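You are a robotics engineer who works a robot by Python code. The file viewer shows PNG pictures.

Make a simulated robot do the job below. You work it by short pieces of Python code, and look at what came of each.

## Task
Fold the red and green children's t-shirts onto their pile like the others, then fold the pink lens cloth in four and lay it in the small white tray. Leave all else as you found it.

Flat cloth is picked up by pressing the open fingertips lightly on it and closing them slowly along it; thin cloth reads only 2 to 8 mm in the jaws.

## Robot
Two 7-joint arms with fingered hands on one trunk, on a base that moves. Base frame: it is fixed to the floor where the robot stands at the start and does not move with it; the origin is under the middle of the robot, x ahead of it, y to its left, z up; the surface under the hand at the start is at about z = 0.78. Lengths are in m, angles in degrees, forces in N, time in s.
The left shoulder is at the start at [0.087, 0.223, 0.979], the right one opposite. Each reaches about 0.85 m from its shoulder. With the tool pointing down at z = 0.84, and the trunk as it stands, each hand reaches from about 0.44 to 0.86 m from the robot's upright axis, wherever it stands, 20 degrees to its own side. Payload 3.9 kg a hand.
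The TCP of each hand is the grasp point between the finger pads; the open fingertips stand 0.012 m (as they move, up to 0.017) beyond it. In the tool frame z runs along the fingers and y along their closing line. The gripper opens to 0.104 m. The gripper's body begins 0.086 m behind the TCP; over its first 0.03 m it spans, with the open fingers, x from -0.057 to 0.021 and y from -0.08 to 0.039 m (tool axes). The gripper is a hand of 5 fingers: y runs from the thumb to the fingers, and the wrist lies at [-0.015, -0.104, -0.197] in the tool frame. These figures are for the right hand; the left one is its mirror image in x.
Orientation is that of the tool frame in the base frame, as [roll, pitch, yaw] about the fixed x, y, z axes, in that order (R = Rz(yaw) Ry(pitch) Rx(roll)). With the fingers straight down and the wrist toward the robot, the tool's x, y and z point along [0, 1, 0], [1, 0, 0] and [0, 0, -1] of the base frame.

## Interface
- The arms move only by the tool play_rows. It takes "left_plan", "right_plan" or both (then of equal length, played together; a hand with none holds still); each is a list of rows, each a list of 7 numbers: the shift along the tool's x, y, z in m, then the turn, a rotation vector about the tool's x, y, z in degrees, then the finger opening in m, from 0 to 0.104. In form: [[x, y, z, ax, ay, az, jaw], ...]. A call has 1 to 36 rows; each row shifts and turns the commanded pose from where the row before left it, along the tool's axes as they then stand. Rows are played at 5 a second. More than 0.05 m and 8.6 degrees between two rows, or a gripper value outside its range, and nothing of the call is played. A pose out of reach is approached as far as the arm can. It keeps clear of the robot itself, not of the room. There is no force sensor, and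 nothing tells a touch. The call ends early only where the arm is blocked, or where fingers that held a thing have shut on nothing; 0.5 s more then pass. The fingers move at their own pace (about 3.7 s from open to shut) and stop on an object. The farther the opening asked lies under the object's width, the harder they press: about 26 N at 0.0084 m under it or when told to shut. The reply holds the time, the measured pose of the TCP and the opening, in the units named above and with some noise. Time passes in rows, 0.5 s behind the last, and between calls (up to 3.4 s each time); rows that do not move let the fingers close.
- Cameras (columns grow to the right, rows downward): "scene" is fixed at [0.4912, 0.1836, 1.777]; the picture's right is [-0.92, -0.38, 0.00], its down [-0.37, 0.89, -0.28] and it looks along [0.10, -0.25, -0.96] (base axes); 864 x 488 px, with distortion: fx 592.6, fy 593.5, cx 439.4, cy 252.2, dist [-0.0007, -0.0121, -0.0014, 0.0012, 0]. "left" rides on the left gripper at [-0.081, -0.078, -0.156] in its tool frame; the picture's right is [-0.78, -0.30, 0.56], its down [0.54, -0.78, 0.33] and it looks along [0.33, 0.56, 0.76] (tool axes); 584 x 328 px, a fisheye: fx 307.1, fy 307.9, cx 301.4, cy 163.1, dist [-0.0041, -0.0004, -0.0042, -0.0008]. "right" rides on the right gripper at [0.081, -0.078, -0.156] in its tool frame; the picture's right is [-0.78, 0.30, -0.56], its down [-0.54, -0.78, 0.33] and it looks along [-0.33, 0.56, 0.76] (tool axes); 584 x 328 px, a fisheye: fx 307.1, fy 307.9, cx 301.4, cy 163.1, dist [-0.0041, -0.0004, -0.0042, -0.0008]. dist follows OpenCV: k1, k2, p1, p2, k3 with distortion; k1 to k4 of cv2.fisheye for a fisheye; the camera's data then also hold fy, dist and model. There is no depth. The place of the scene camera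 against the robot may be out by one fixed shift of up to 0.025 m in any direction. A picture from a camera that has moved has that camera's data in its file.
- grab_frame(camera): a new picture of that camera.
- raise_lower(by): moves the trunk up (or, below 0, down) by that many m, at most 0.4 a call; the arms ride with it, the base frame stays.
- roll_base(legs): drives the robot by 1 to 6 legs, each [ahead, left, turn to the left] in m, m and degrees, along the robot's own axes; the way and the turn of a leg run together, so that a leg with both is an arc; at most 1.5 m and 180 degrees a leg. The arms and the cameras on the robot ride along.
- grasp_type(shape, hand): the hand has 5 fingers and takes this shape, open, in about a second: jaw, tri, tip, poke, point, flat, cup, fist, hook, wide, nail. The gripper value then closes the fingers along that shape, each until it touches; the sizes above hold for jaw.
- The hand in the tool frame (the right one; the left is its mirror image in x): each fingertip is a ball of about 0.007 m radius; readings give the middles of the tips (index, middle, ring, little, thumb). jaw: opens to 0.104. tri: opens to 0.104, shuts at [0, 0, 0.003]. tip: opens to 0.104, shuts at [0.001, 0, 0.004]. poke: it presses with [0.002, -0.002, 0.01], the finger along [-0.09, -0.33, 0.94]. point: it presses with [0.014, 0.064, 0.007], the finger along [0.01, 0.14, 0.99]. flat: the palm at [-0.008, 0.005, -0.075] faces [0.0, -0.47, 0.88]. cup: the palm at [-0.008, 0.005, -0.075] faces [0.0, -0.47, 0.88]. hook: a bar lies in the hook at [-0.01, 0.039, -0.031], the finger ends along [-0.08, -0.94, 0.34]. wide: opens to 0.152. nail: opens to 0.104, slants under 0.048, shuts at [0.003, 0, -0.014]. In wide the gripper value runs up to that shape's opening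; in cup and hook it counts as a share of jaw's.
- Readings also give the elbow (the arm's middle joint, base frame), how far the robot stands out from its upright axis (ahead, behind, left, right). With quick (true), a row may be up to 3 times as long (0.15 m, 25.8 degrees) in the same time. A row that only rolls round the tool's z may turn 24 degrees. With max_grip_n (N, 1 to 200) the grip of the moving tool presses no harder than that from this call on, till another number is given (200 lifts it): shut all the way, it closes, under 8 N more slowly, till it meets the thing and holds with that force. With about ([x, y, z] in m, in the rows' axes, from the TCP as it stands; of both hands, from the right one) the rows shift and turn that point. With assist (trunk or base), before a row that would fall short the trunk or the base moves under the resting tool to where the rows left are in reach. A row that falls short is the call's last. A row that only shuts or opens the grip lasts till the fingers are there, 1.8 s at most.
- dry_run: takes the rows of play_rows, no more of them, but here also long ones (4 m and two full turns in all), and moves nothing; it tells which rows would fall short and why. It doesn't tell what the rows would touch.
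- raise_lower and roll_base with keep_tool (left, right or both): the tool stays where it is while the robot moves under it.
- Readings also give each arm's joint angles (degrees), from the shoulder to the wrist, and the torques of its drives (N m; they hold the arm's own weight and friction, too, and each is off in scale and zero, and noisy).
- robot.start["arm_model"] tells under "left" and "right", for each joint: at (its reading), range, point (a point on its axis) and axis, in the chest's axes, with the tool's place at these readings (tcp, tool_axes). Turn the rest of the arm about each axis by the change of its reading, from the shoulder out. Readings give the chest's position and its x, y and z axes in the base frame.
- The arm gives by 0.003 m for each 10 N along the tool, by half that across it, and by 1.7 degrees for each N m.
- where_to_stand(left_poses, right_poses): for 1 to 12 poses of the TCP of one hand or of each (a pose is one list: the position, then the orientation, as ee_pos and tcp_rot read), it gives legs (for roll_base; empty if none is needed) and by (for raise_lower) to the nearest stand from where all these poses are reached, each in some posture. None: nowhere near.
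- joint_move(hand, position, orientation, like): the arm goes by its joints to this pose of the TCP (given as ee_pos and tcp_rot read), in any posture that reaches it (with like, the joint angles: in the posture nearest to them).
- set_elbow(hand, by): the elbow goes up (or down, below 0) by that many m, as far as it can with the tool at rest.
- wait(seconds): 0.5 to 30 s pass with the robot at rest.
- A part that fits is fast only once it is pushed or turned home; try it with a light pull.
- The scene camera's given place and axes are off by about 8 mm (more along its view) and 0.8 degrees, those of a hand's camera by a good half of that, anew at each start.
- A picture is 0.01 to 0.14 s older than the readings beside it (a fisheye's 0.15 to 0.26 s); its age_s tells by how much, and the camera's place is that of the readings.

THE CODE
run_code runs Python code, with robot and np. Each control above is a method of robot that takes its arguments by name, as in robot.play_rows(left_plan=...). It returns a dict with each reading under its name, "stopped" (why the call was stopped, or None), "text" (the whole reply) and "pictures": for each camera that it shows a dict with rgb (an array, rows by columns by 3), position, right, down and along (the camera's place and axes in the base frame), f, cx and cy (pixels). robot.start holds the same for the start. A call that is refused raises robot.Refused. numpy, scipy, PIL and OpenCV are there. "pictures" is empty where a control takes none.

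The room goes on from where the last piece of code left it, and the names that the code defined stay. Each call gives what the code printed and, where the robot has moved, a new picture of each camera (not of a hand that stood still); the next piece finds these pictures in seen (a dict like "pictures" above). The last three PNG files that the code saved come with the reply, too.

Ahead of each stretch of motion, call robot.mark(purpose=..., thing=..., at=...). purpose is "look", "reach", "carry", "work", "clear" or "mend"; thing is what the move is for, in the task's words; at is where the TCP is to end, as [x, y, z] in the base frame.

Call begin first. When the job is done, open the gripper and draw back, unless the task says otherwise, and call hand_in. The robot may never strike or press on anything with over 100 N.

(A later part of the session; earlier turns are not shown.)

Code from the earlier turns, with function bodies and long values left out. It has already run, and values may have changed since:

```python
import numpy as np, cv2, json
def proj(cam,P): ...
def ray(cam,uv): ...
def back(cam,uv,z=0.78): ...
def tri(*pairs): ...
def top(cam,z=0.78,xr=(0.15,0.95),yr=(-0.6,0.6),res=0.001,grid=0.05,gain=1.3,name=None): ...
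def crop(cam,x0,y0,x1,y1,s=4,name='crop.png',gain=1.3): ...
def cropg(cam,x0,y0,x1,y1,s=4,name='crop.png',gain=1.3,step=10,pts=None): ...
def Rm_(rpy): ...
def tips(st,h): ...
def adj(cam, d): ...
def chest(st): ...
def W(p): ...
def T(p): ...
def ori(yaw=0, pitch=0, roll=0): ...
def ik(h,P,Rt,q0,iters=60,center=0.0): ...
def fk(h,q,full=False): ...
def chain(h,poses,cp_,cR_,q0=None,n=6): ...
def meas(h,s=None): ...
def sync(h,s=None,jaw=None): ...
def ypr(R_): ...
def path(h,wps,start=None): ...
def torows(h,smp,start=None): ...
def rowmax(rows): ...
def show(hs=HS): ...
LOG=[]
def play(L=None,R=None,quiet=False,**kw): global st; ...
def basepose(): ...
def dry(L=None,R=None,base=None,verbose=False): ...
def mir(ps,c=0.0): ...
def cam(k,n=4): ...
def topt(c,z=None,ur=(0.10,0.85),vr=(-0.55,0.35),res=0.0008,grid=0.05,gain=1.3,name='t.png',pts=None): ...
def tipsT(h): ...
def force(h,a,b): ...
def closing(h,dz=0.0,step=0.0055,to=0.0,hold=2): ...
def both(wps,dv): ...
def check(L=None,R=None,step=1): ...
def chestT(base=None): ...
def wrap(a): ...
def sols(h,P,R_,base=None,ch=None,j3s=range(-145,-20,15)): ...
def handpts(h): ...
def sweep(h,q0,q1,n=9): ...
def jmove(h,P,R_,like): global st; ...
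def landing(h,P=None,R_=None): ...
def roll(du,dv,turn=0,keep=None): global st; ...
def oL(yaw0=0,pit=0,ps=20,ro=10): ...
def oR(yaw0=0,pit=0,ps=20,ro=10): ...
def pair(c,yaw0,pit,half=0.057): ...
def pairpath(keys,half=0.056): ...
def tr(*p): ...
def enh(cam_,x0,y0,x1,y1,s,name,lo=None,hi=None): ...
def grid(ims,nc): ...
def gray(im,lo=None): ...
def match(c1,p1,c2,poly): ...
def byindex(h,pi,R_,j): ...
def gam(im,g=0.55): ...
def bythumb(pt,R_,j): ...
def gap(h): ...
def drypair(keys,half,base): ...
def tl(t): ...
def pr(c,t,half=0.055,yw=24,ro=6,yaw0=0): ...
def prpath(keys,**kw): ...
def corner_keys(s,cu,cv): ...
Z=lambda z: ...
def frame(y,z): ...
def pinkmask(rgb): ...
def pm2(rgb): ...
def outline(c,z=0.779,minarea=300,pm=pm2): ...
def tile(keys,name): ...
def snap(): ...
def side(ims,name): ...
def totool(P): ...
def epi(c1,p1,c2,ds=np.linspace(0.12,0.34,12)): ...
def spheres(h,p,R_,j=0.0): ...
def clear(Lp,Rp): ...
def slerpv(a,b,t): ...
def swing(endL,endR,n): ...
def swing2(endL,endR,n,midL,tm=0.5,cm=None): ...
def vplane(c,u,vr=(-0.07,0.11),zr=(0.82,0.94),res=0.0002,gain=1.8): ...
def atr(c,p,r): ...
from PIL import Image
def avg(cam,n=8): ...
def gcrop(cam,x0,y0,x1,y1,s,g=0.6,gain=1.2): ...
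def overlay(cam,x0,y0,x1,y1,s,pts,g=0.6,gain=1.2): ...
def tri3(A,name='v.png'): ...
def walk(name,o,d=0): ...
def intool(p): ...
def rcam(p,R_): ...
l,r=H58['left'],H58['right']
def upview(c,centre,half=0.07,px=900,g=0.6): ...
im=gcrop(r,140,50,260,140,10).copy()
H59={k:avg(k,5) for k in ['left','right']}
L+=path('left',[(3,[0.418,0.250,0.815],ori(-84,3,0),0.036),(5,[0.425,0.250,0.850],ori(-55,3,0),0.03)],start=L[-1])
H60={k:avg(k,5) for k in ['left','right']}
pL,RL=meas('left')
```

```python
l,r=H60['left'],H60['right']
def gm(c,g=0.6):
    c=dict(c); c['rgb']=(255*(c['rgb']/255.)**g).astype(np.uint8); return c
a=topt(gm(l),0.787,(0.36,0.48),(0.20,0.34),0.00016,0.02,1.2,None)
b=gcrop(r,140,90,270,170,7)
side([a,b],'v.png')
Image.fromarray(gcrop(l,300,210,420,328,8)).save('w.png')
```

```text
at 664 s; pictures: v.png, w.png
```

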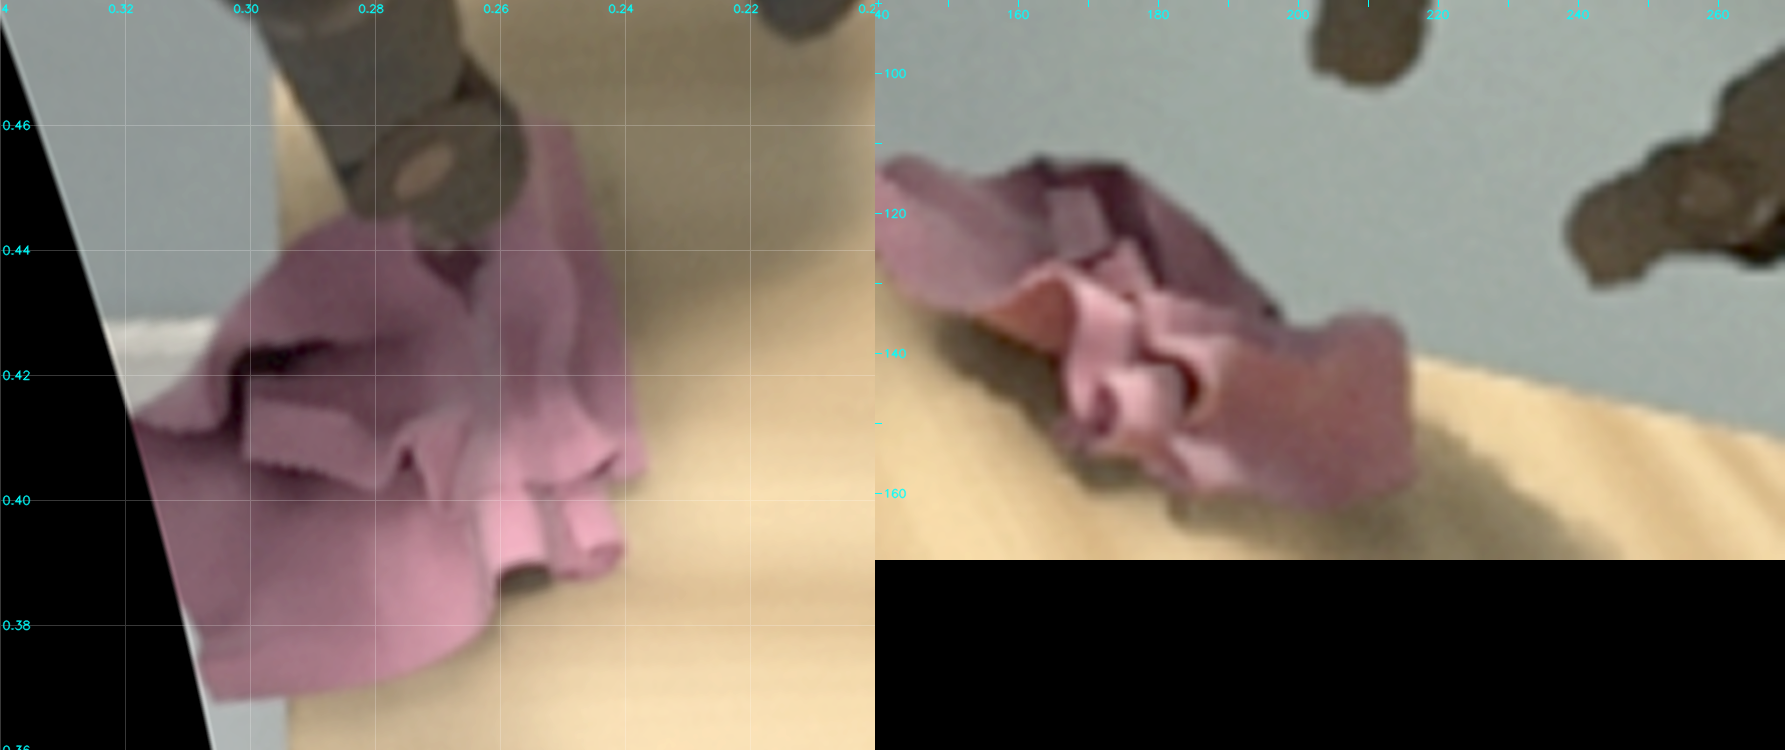

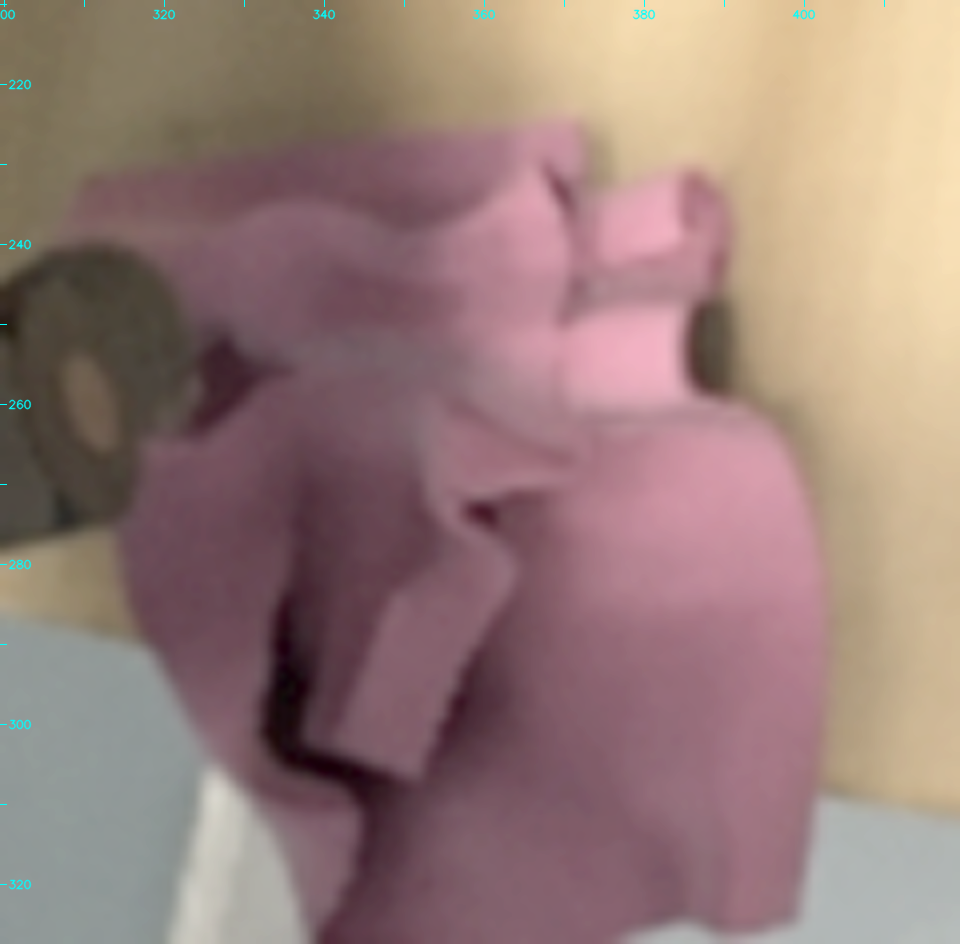

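```python
def sheet(keys,cam,name,box=(130,40,520,328),s=1.1):
    ims=[]
    for k in keys:
        c=globals()[k]
        if isinstance(c,dict) and cam in c:
            im=c[cam]['rgb'][box[1]:box[3],box[0]:box[2]]; im=cv2.resize((255*(im/255.)**0.7*1.1).clip(0,255).astype(np.uint8),None,fx=s,fy=s,interpolation=cv2.INTER_CUBIC)
            cv2.putText(im,k,(5,20),0,0.7,(0,255,255),2); ims.append(im)
    while len(ims)%4: ims.append(ims[0]*0)
    Image.fromarray(np.vstack([np.hstack(ims[i:i+4]) for i in range(0,len(ims),4)])).save(name)
ks=['H%d'%i for i in range(32,48)]
sheet(ks,'left','v.png'); sheet(ks,'right','w.png',box=(64,40,454,328))
```

```text
at 664 s; pictures: v.png, w.png
```

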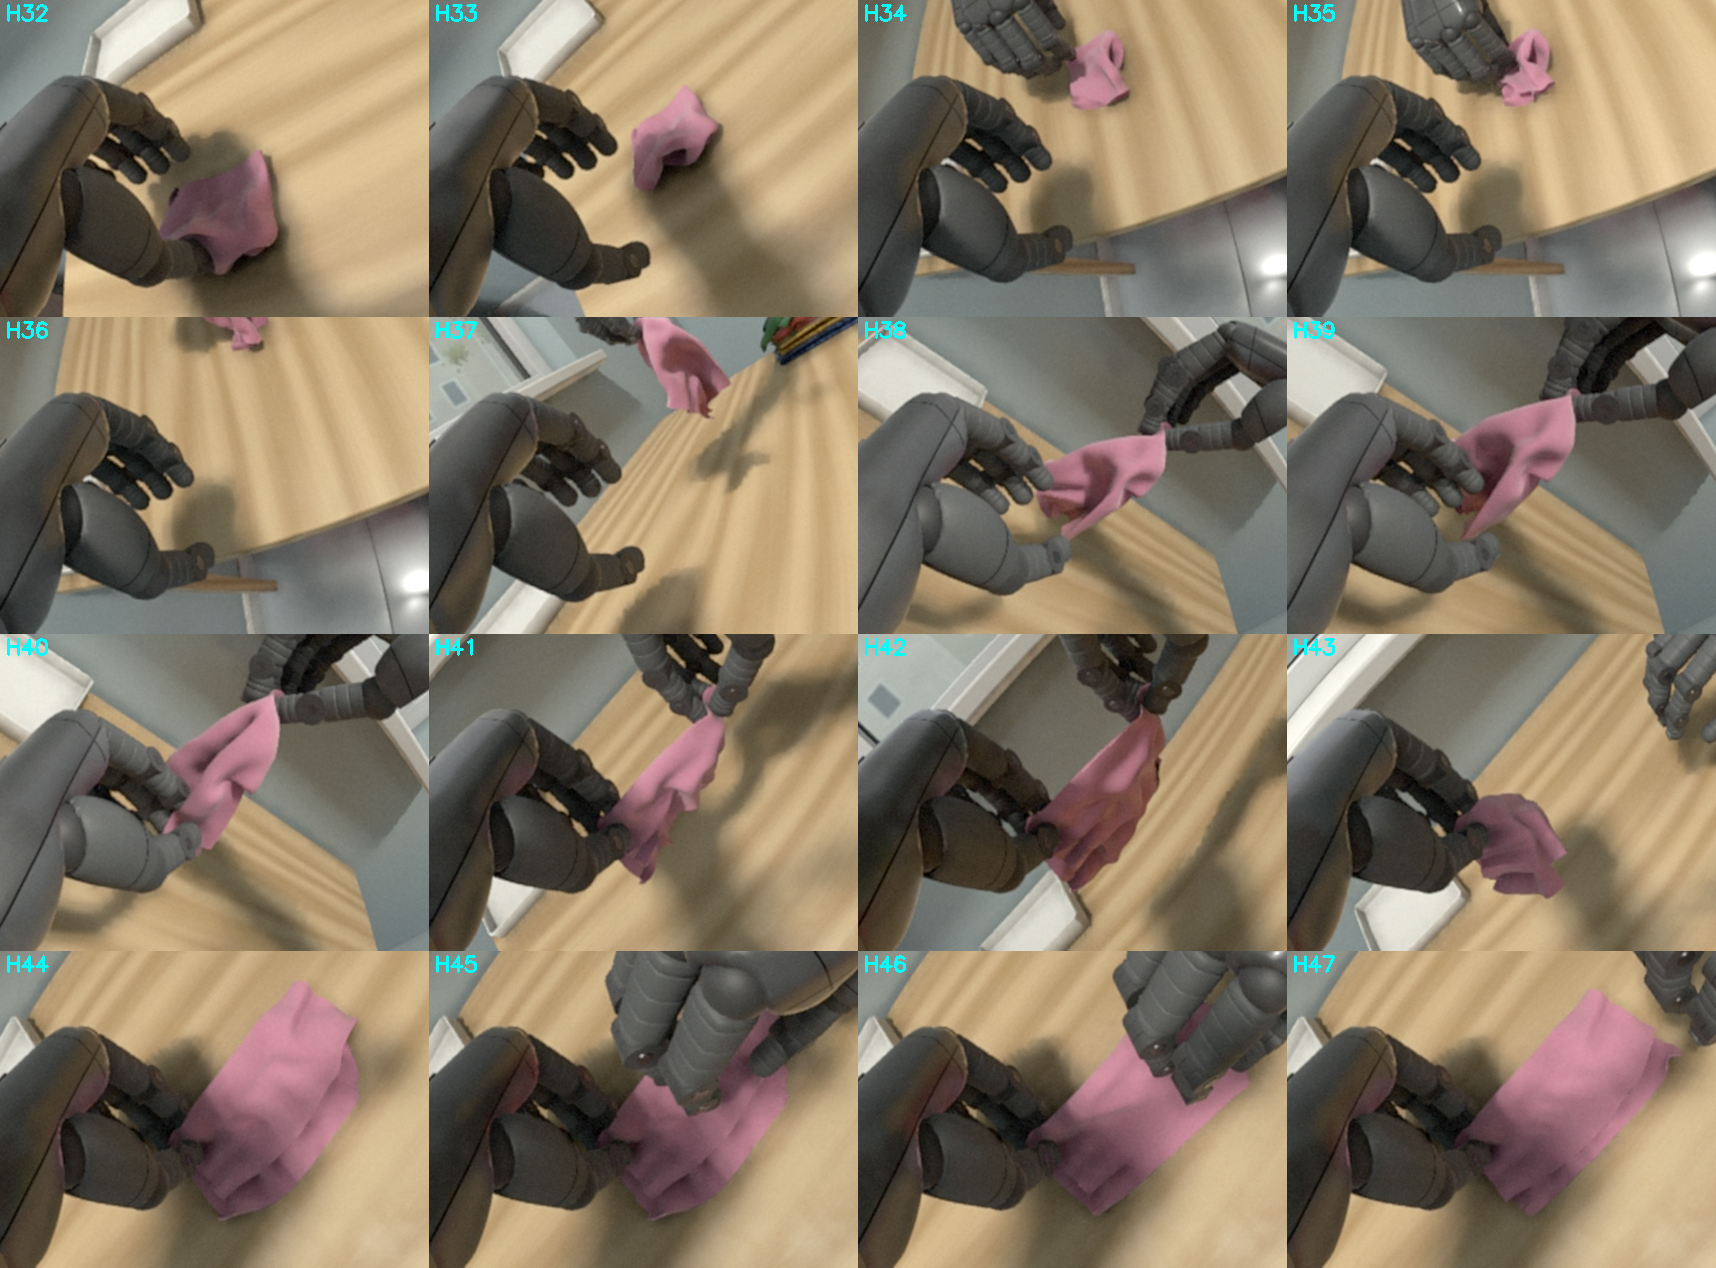

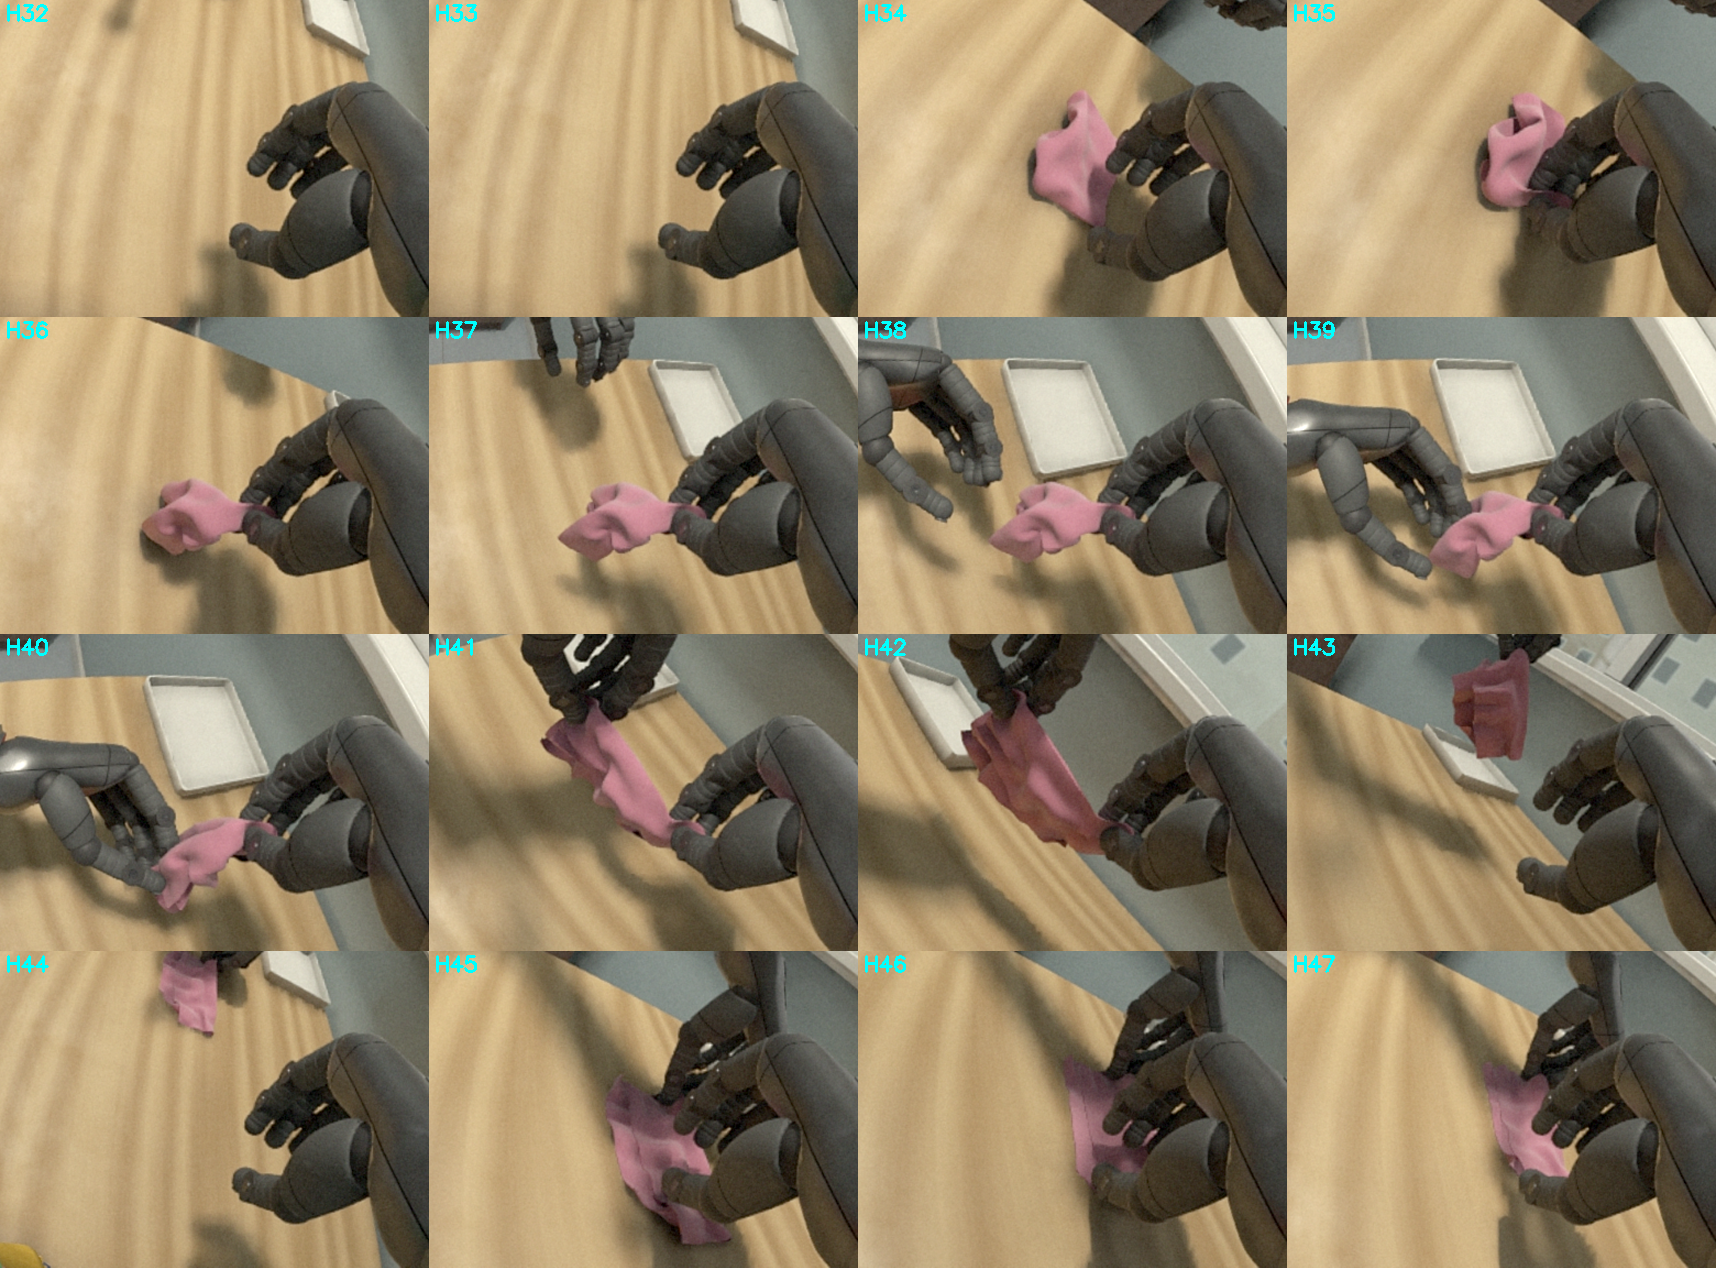

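```python
robot.mark(purpose='reach',thing='pink lens cloth (overhanging end)',at=W([0.425,0.305,0.79]).tolist())
L=path('left',[(5,[0.425,0.305,0.850],ori(-75,22,0),0.04),(6,[0.428,0.350,0.812],ori(-90,45,0),0.045)])
if check(L):
    ok=play(L,max_grip_n=12)
H61={k:avg(k,6) for k in ['left','right']}
side([gcrop(H61['left'],250,110,450,290,5),gcrop(H61['right'],100,80,230,180,6)],'v.png')
```

```text
dry: every row is in reach
left pos [0.4274 0.3492 0.8105] ypr [-89.8  45.2  -0. ] err mm [-0.6 -0.8 -1.5] open 0.0442 q [  35   44  -15   23  118 -116 -121] elbow [0.22 0.4  1.01]
t 667.2 stopped None chest [-0.002, -0.025, 1.2011]
at 667 s; pictures: scene, left, v.png
```

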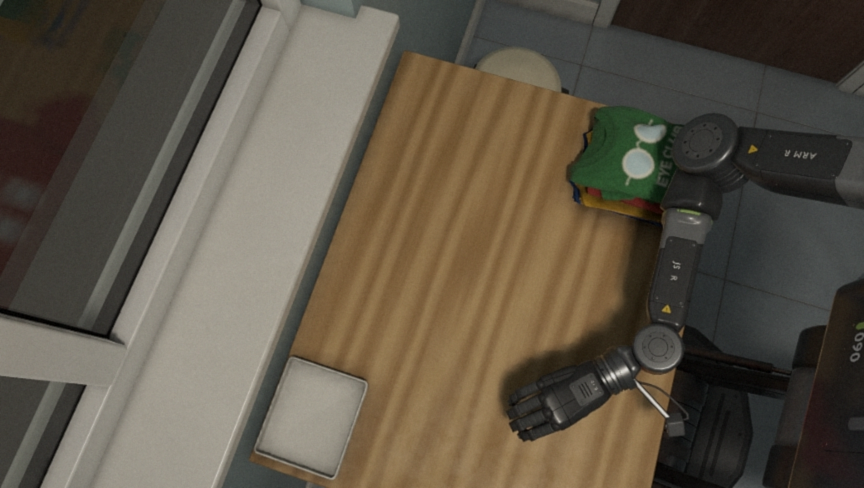

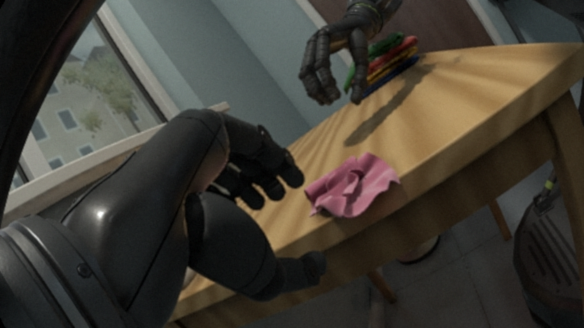

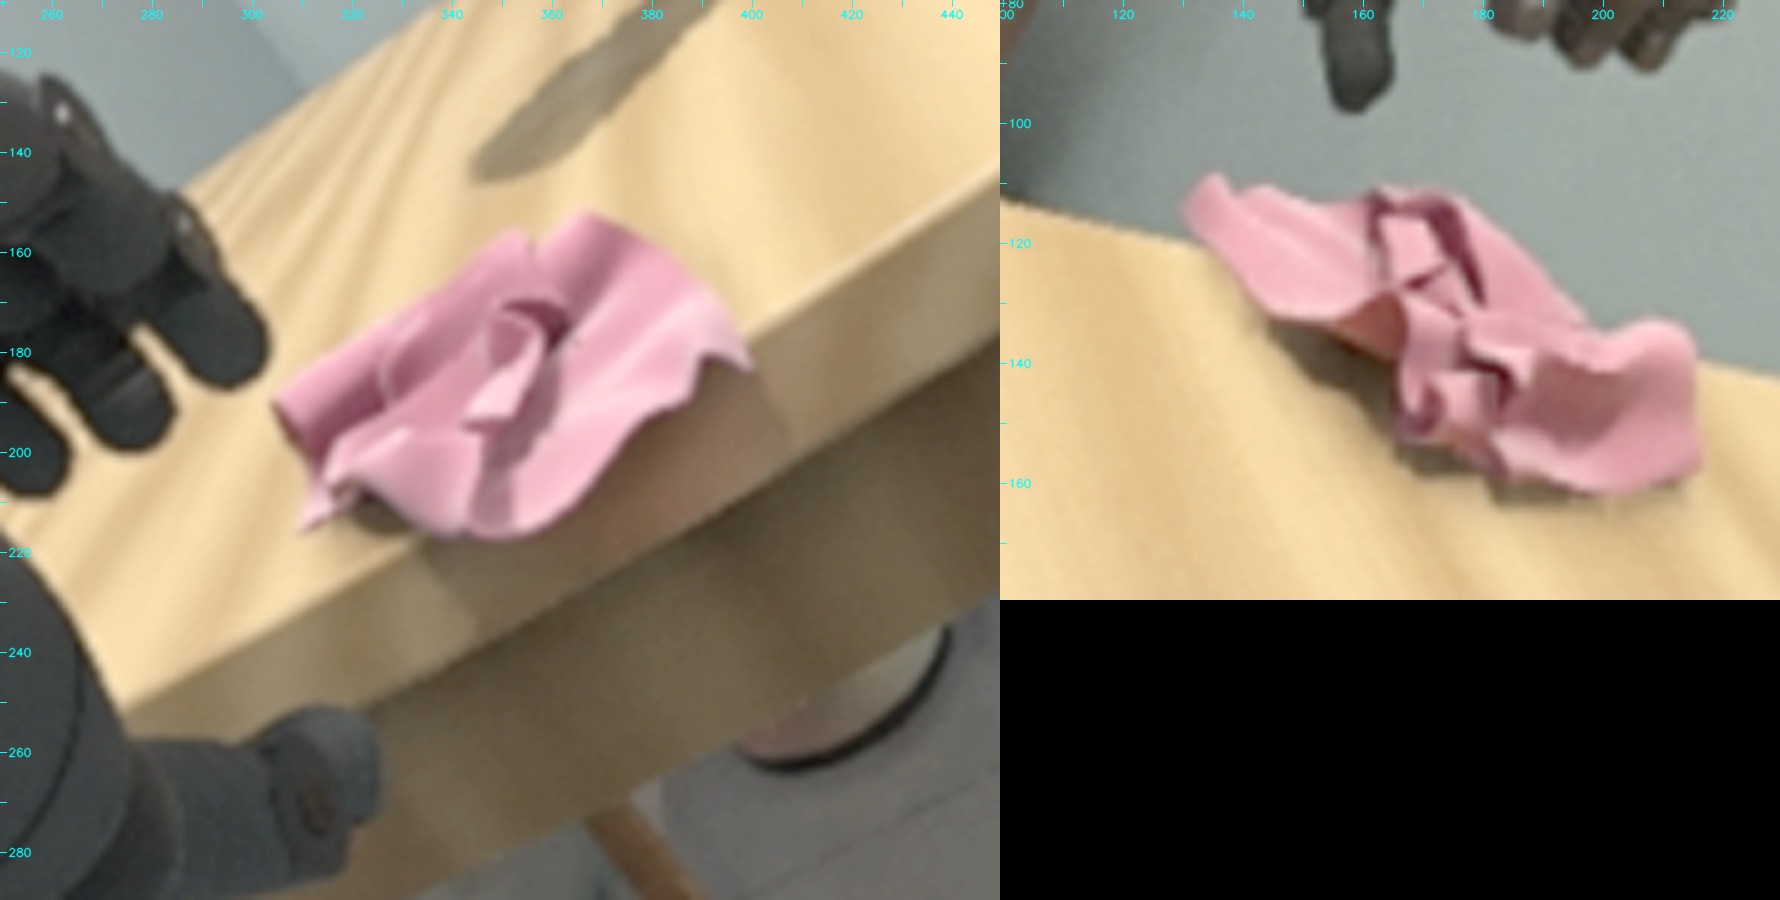

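```python
l0,l1,r1=H60['left'],H61['left'],H61['right']
for n,a,b in [('tube end',(339,328),(343,217)),('C',(399,324),(400,184)),('B',(352,307),(352,193)),('B flap in',(342,301),(343,193)),('pleat top',(343,310),(346,196)),('pleat top2',(333,303),(330,195)),('pleat top3',(333,303),(346,196)),('tube mid',(315,277),(318,204)),('J top',(309,232),(305,190)),('peak',(392,261),(367,152))]:
    print(n,end=' '); tr((l0,a),(l1,b))
print('C',end=' ');tr((l1,(400,184)),(r1,(130,115)))
for uv in [(420,163),(300,238),(280,250)]: print(np.round(T(back(l1,uv,0.778)),4))
side([upview(l1,[0.41,0.30,0.79],half=0.05),gcrop(l1,295,145,410,230,8,g=0.8,gain=1.3)],'v.png')
```

```text
tube end [0.4144 0.3201 0.7865] [[-1.5, -0.1], [1.6, -0.2]]
C [0.3699 0.3063 0.7803] [[-0.3, -0.0], [0.3, -0.1]]
B [0.4046 0.3005 0.7921] [[-0.6, -0.0], [0.5, -0.1]]
B flap in [0.4117 0.2976 0.7951] [[0.1, 0.0], [-0.1, 0.0]]
pleat top [0.4094 0.3041 0.7941] [[0.4, 0.1], [-0.4, 0.1]]
pleat top2 [0.4184 0.3007 0.7995] [[-2.4, -0.1], [2.3, -0.3]]
pleat top3 [0.4142 0.3002 0.7945] [[5.8, 0.7], [-5.5, 0.6]]
tube mid [0.4393 0.2848 0.7945] [[0.8, 0.1], [-0.7, 0.1]]
J top [0.4527 0.2511 0.8014] [[-2.1, -0.0], [1.7, -0.1]]
peak [0.3808 0.2627 0.8023] [[-4.0, -0.4], [3.1, -0.9]]
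C [0.3686 0.3066 0.7792] [[2.6, 0.3], [1.8, -0.5]]
[[0.35   0.2862 0.778 ]]
[[0.4694 0.2909 0.778 ]]
[[0.4921 0.293  0.778 ]]
view dir [ 0.27 -0.91 -0.32] right [-0.96 -0.29  0.  ]
at 667 s; pictures: v.png
```

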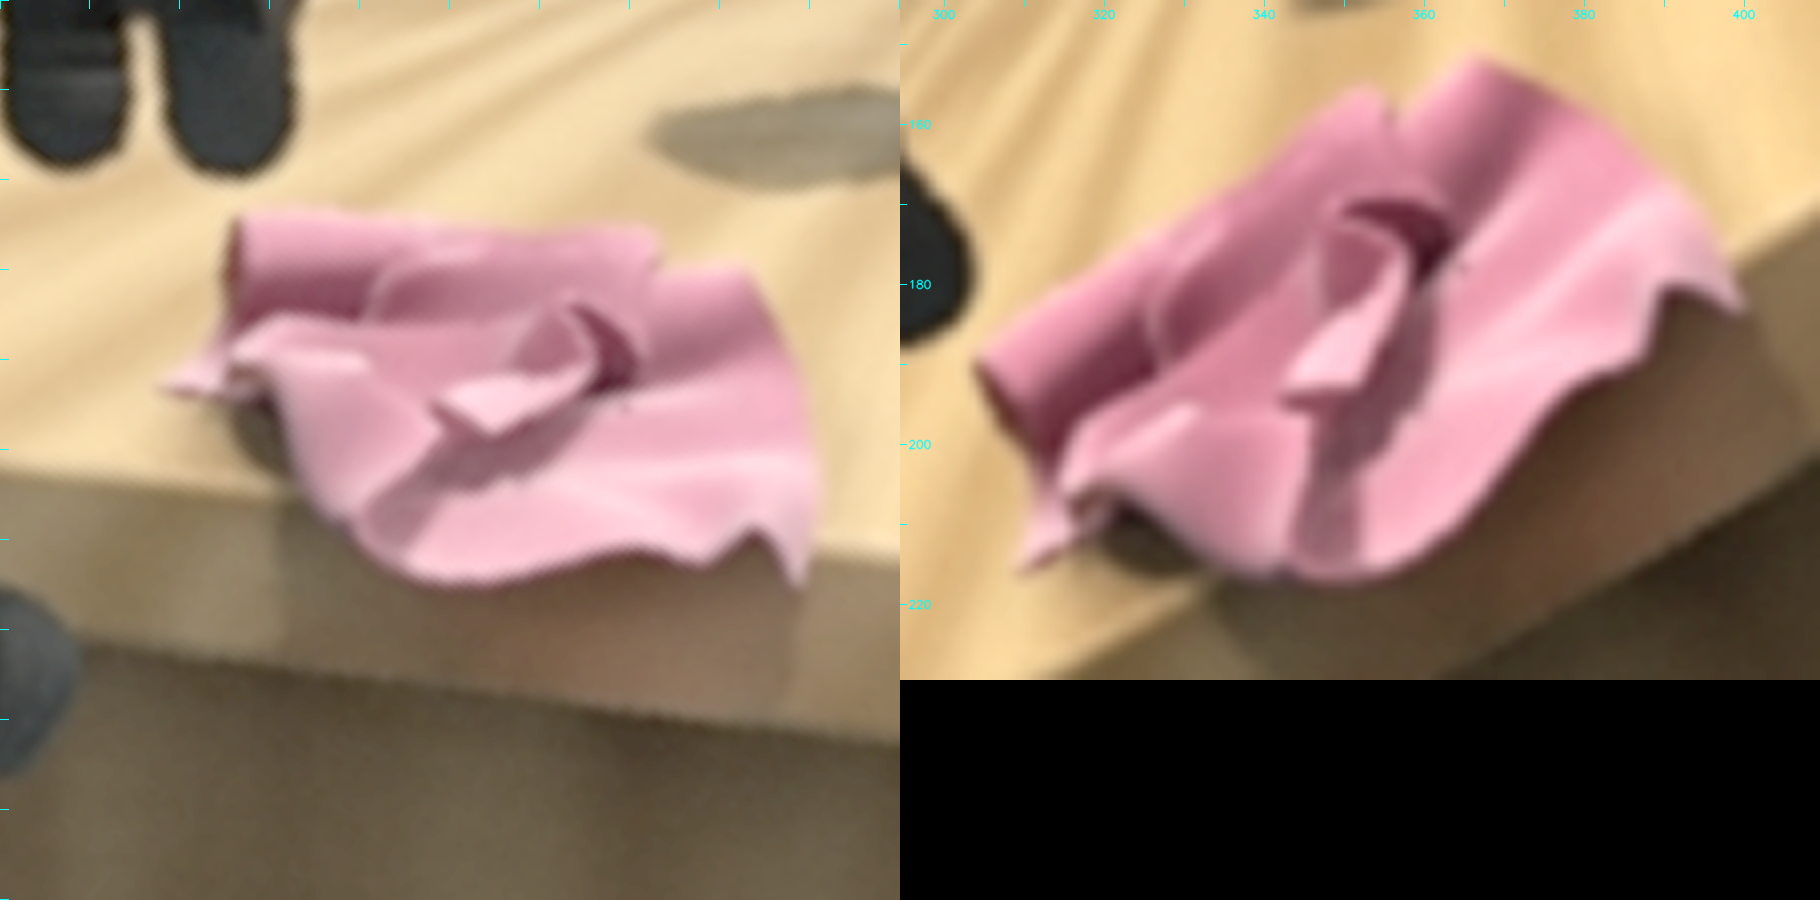

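```python
Rg=ori(-70,55,0)
Pg=np.array([0.4195,0.3075,0.7935])
L=path('left',[(5,Pg+Rg@np.array([0,-0.012,-0.022]),ori(-74,53,0),0.038),(4,Pg,Rg,0.036)])
print(np.round(L[4][0],4))
if check(L):
    ok=play(L,max_grip_n=12)
print(np.round(tipsT('left'),4))
H62={k:avg(k,5) for k in ['left','right']}
side([gcrop(H62['left'],230,120,430,300,5),gcrop(H62['right'],110,70,240,180,6)],'v.png')
```

```text
[0.411  0.3309 0.7963]
dry: every row is in reach
left pos [0.4184 0.3063 0.7925] ypr [-70.3  55.   -0.2] err mm [-1.1 -1.2 -1. ] open 0.0365 q [   6   42   -2   51  139  -92 -115] elbow [0.11 0.41 0.96]
t 669.5 stopped None chest [-0.0023, -0.0252, 1.2013]
[[0.4187 0.2875 0.8102]
 [0.435  0.2942 0.8107]
 [0.4489 0.301  0.8132]
 [0.4598 0.3149 0.823 ]
 [0.4138 0.3181 0.7692]]
at 669 s; pictures: scene, left, v.png
```

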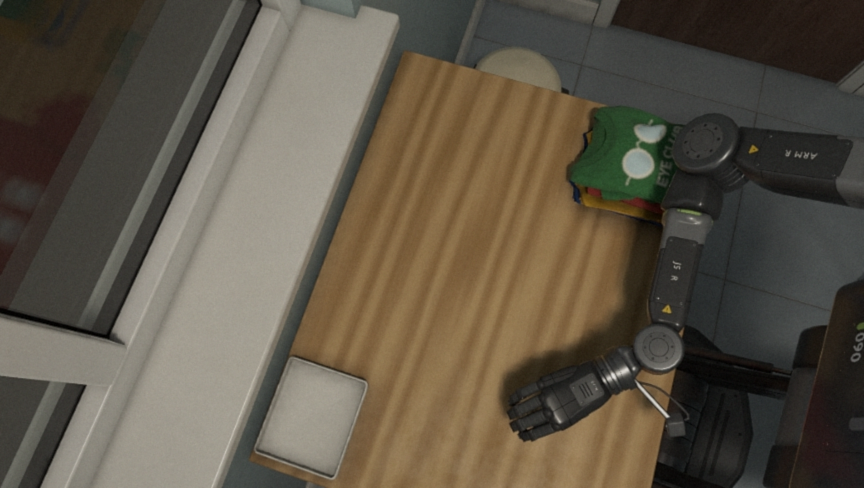

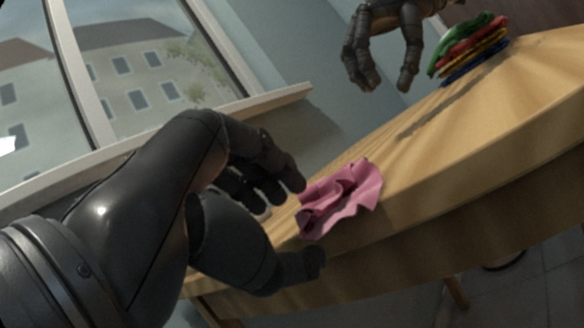

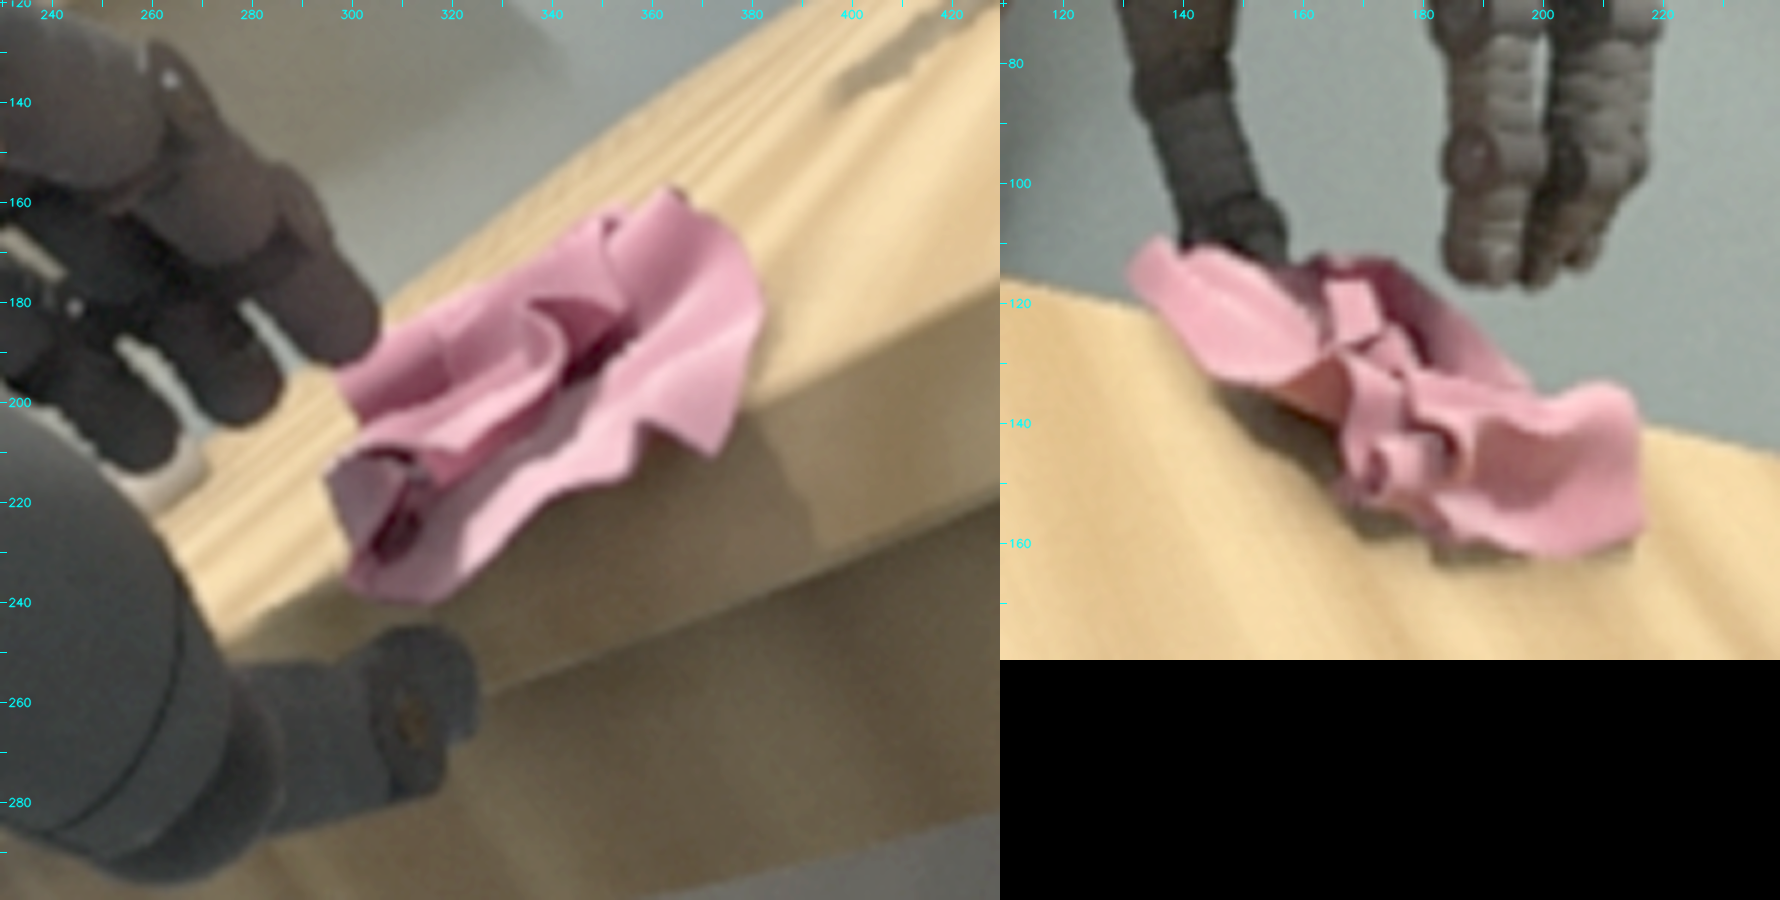

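```python
robot.mark(purpose='reach',thing='pink lens cloth (creased corner)',at=W([0.421,0.305,0.795]).tolist())
L=path('left',[(2,Pg+[0.002,-0.005,0.0005],Rg,0.032),(7,Pg+[0.002,-0.0025,0.002],Rg,0.0),(3,None,None,0.0)])
ok=play(L,max_grip_n=12)
H63={k:avg(k,5) for k in ['left','right']}
side([gcrop(H63['left'],230,120,430,300,5),gcrop(H63['right'],110,70,240,180,6)],'v.png')
print([ (round(l['t']),round(l['left_opening'],4),round(l['right_opening'],4)) for l in LOG[-45:]])
```

```text
left pos [0.4207 0.304  0.7939] ypr [-70.3  54.9  -0.2] err mm [-0.8 -1.  -1.6] open 0.0083 q [   6   43   -4   52  141  -91 -115] elbow [0.11 0.41 0.96]
t 673.6 stopped None chest [-0.0022, -0.0252, 1.2007]
[(507, 0.0913, 0.0304), (510, 0.0548, 0.0304), (514, 0.0238, 0.0304), (517, 0.0102, 0.0304), (520, 0.009, 0.0304), (524, 0.009, 0.0304), (528, 0.009, 0.0304), (532, 0.009, 0.0304), (536, 0.009, 0.0304), (540, 0.009, 0.0304), (543, 0.0554, 0.0304), (546, 0.0554, 0.0304), (551, 0.0355, 0.035), (555, 0.0355, 0.0126), (557, 0.0355, 0.0062), (560, 0.0355, 0.005), (565, 0.0396, 0.005), (570, 0.0283, 0.005), (572, 0.025, 0.005), (575, 0.0071, 0.005), (581, 0.0042, 0.0034), (584, 0.0041, 0.0034), (586, 0.0041, 0.0034), (591, 0.0041, 0.0302), (598, 0.0044, 0.019), (602, 0.0044, 0.019), (605, 0.0044, 0.0194), (608, 0.0044, 0.0197), (613, 0.0884, 0.0197), (619, 0.0402, 0.0197), (622, 0.0989, 0.0197), (628, 0.0265, 0.0197), (630, 0.0119, 0.0197), (633, 0.0088, 0.0197), (637, 0.0088, 0.0197), (639, 0.0088, 0.0197), (641, 0.0088, 0.0197), (643, 0.0088, 0.0197), (650, 0.0086, 0.0197), (654, 0.0086, 0.0197), (658, 0.0086, 0.0197), (664, 0.0316, 0.0197), (667, 0.0442, 0.0197), (670, 0.0365, 0.0197), (674, 0.0083, 0.0197)]
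at 674 s; pictures: scene, left, v.png
```

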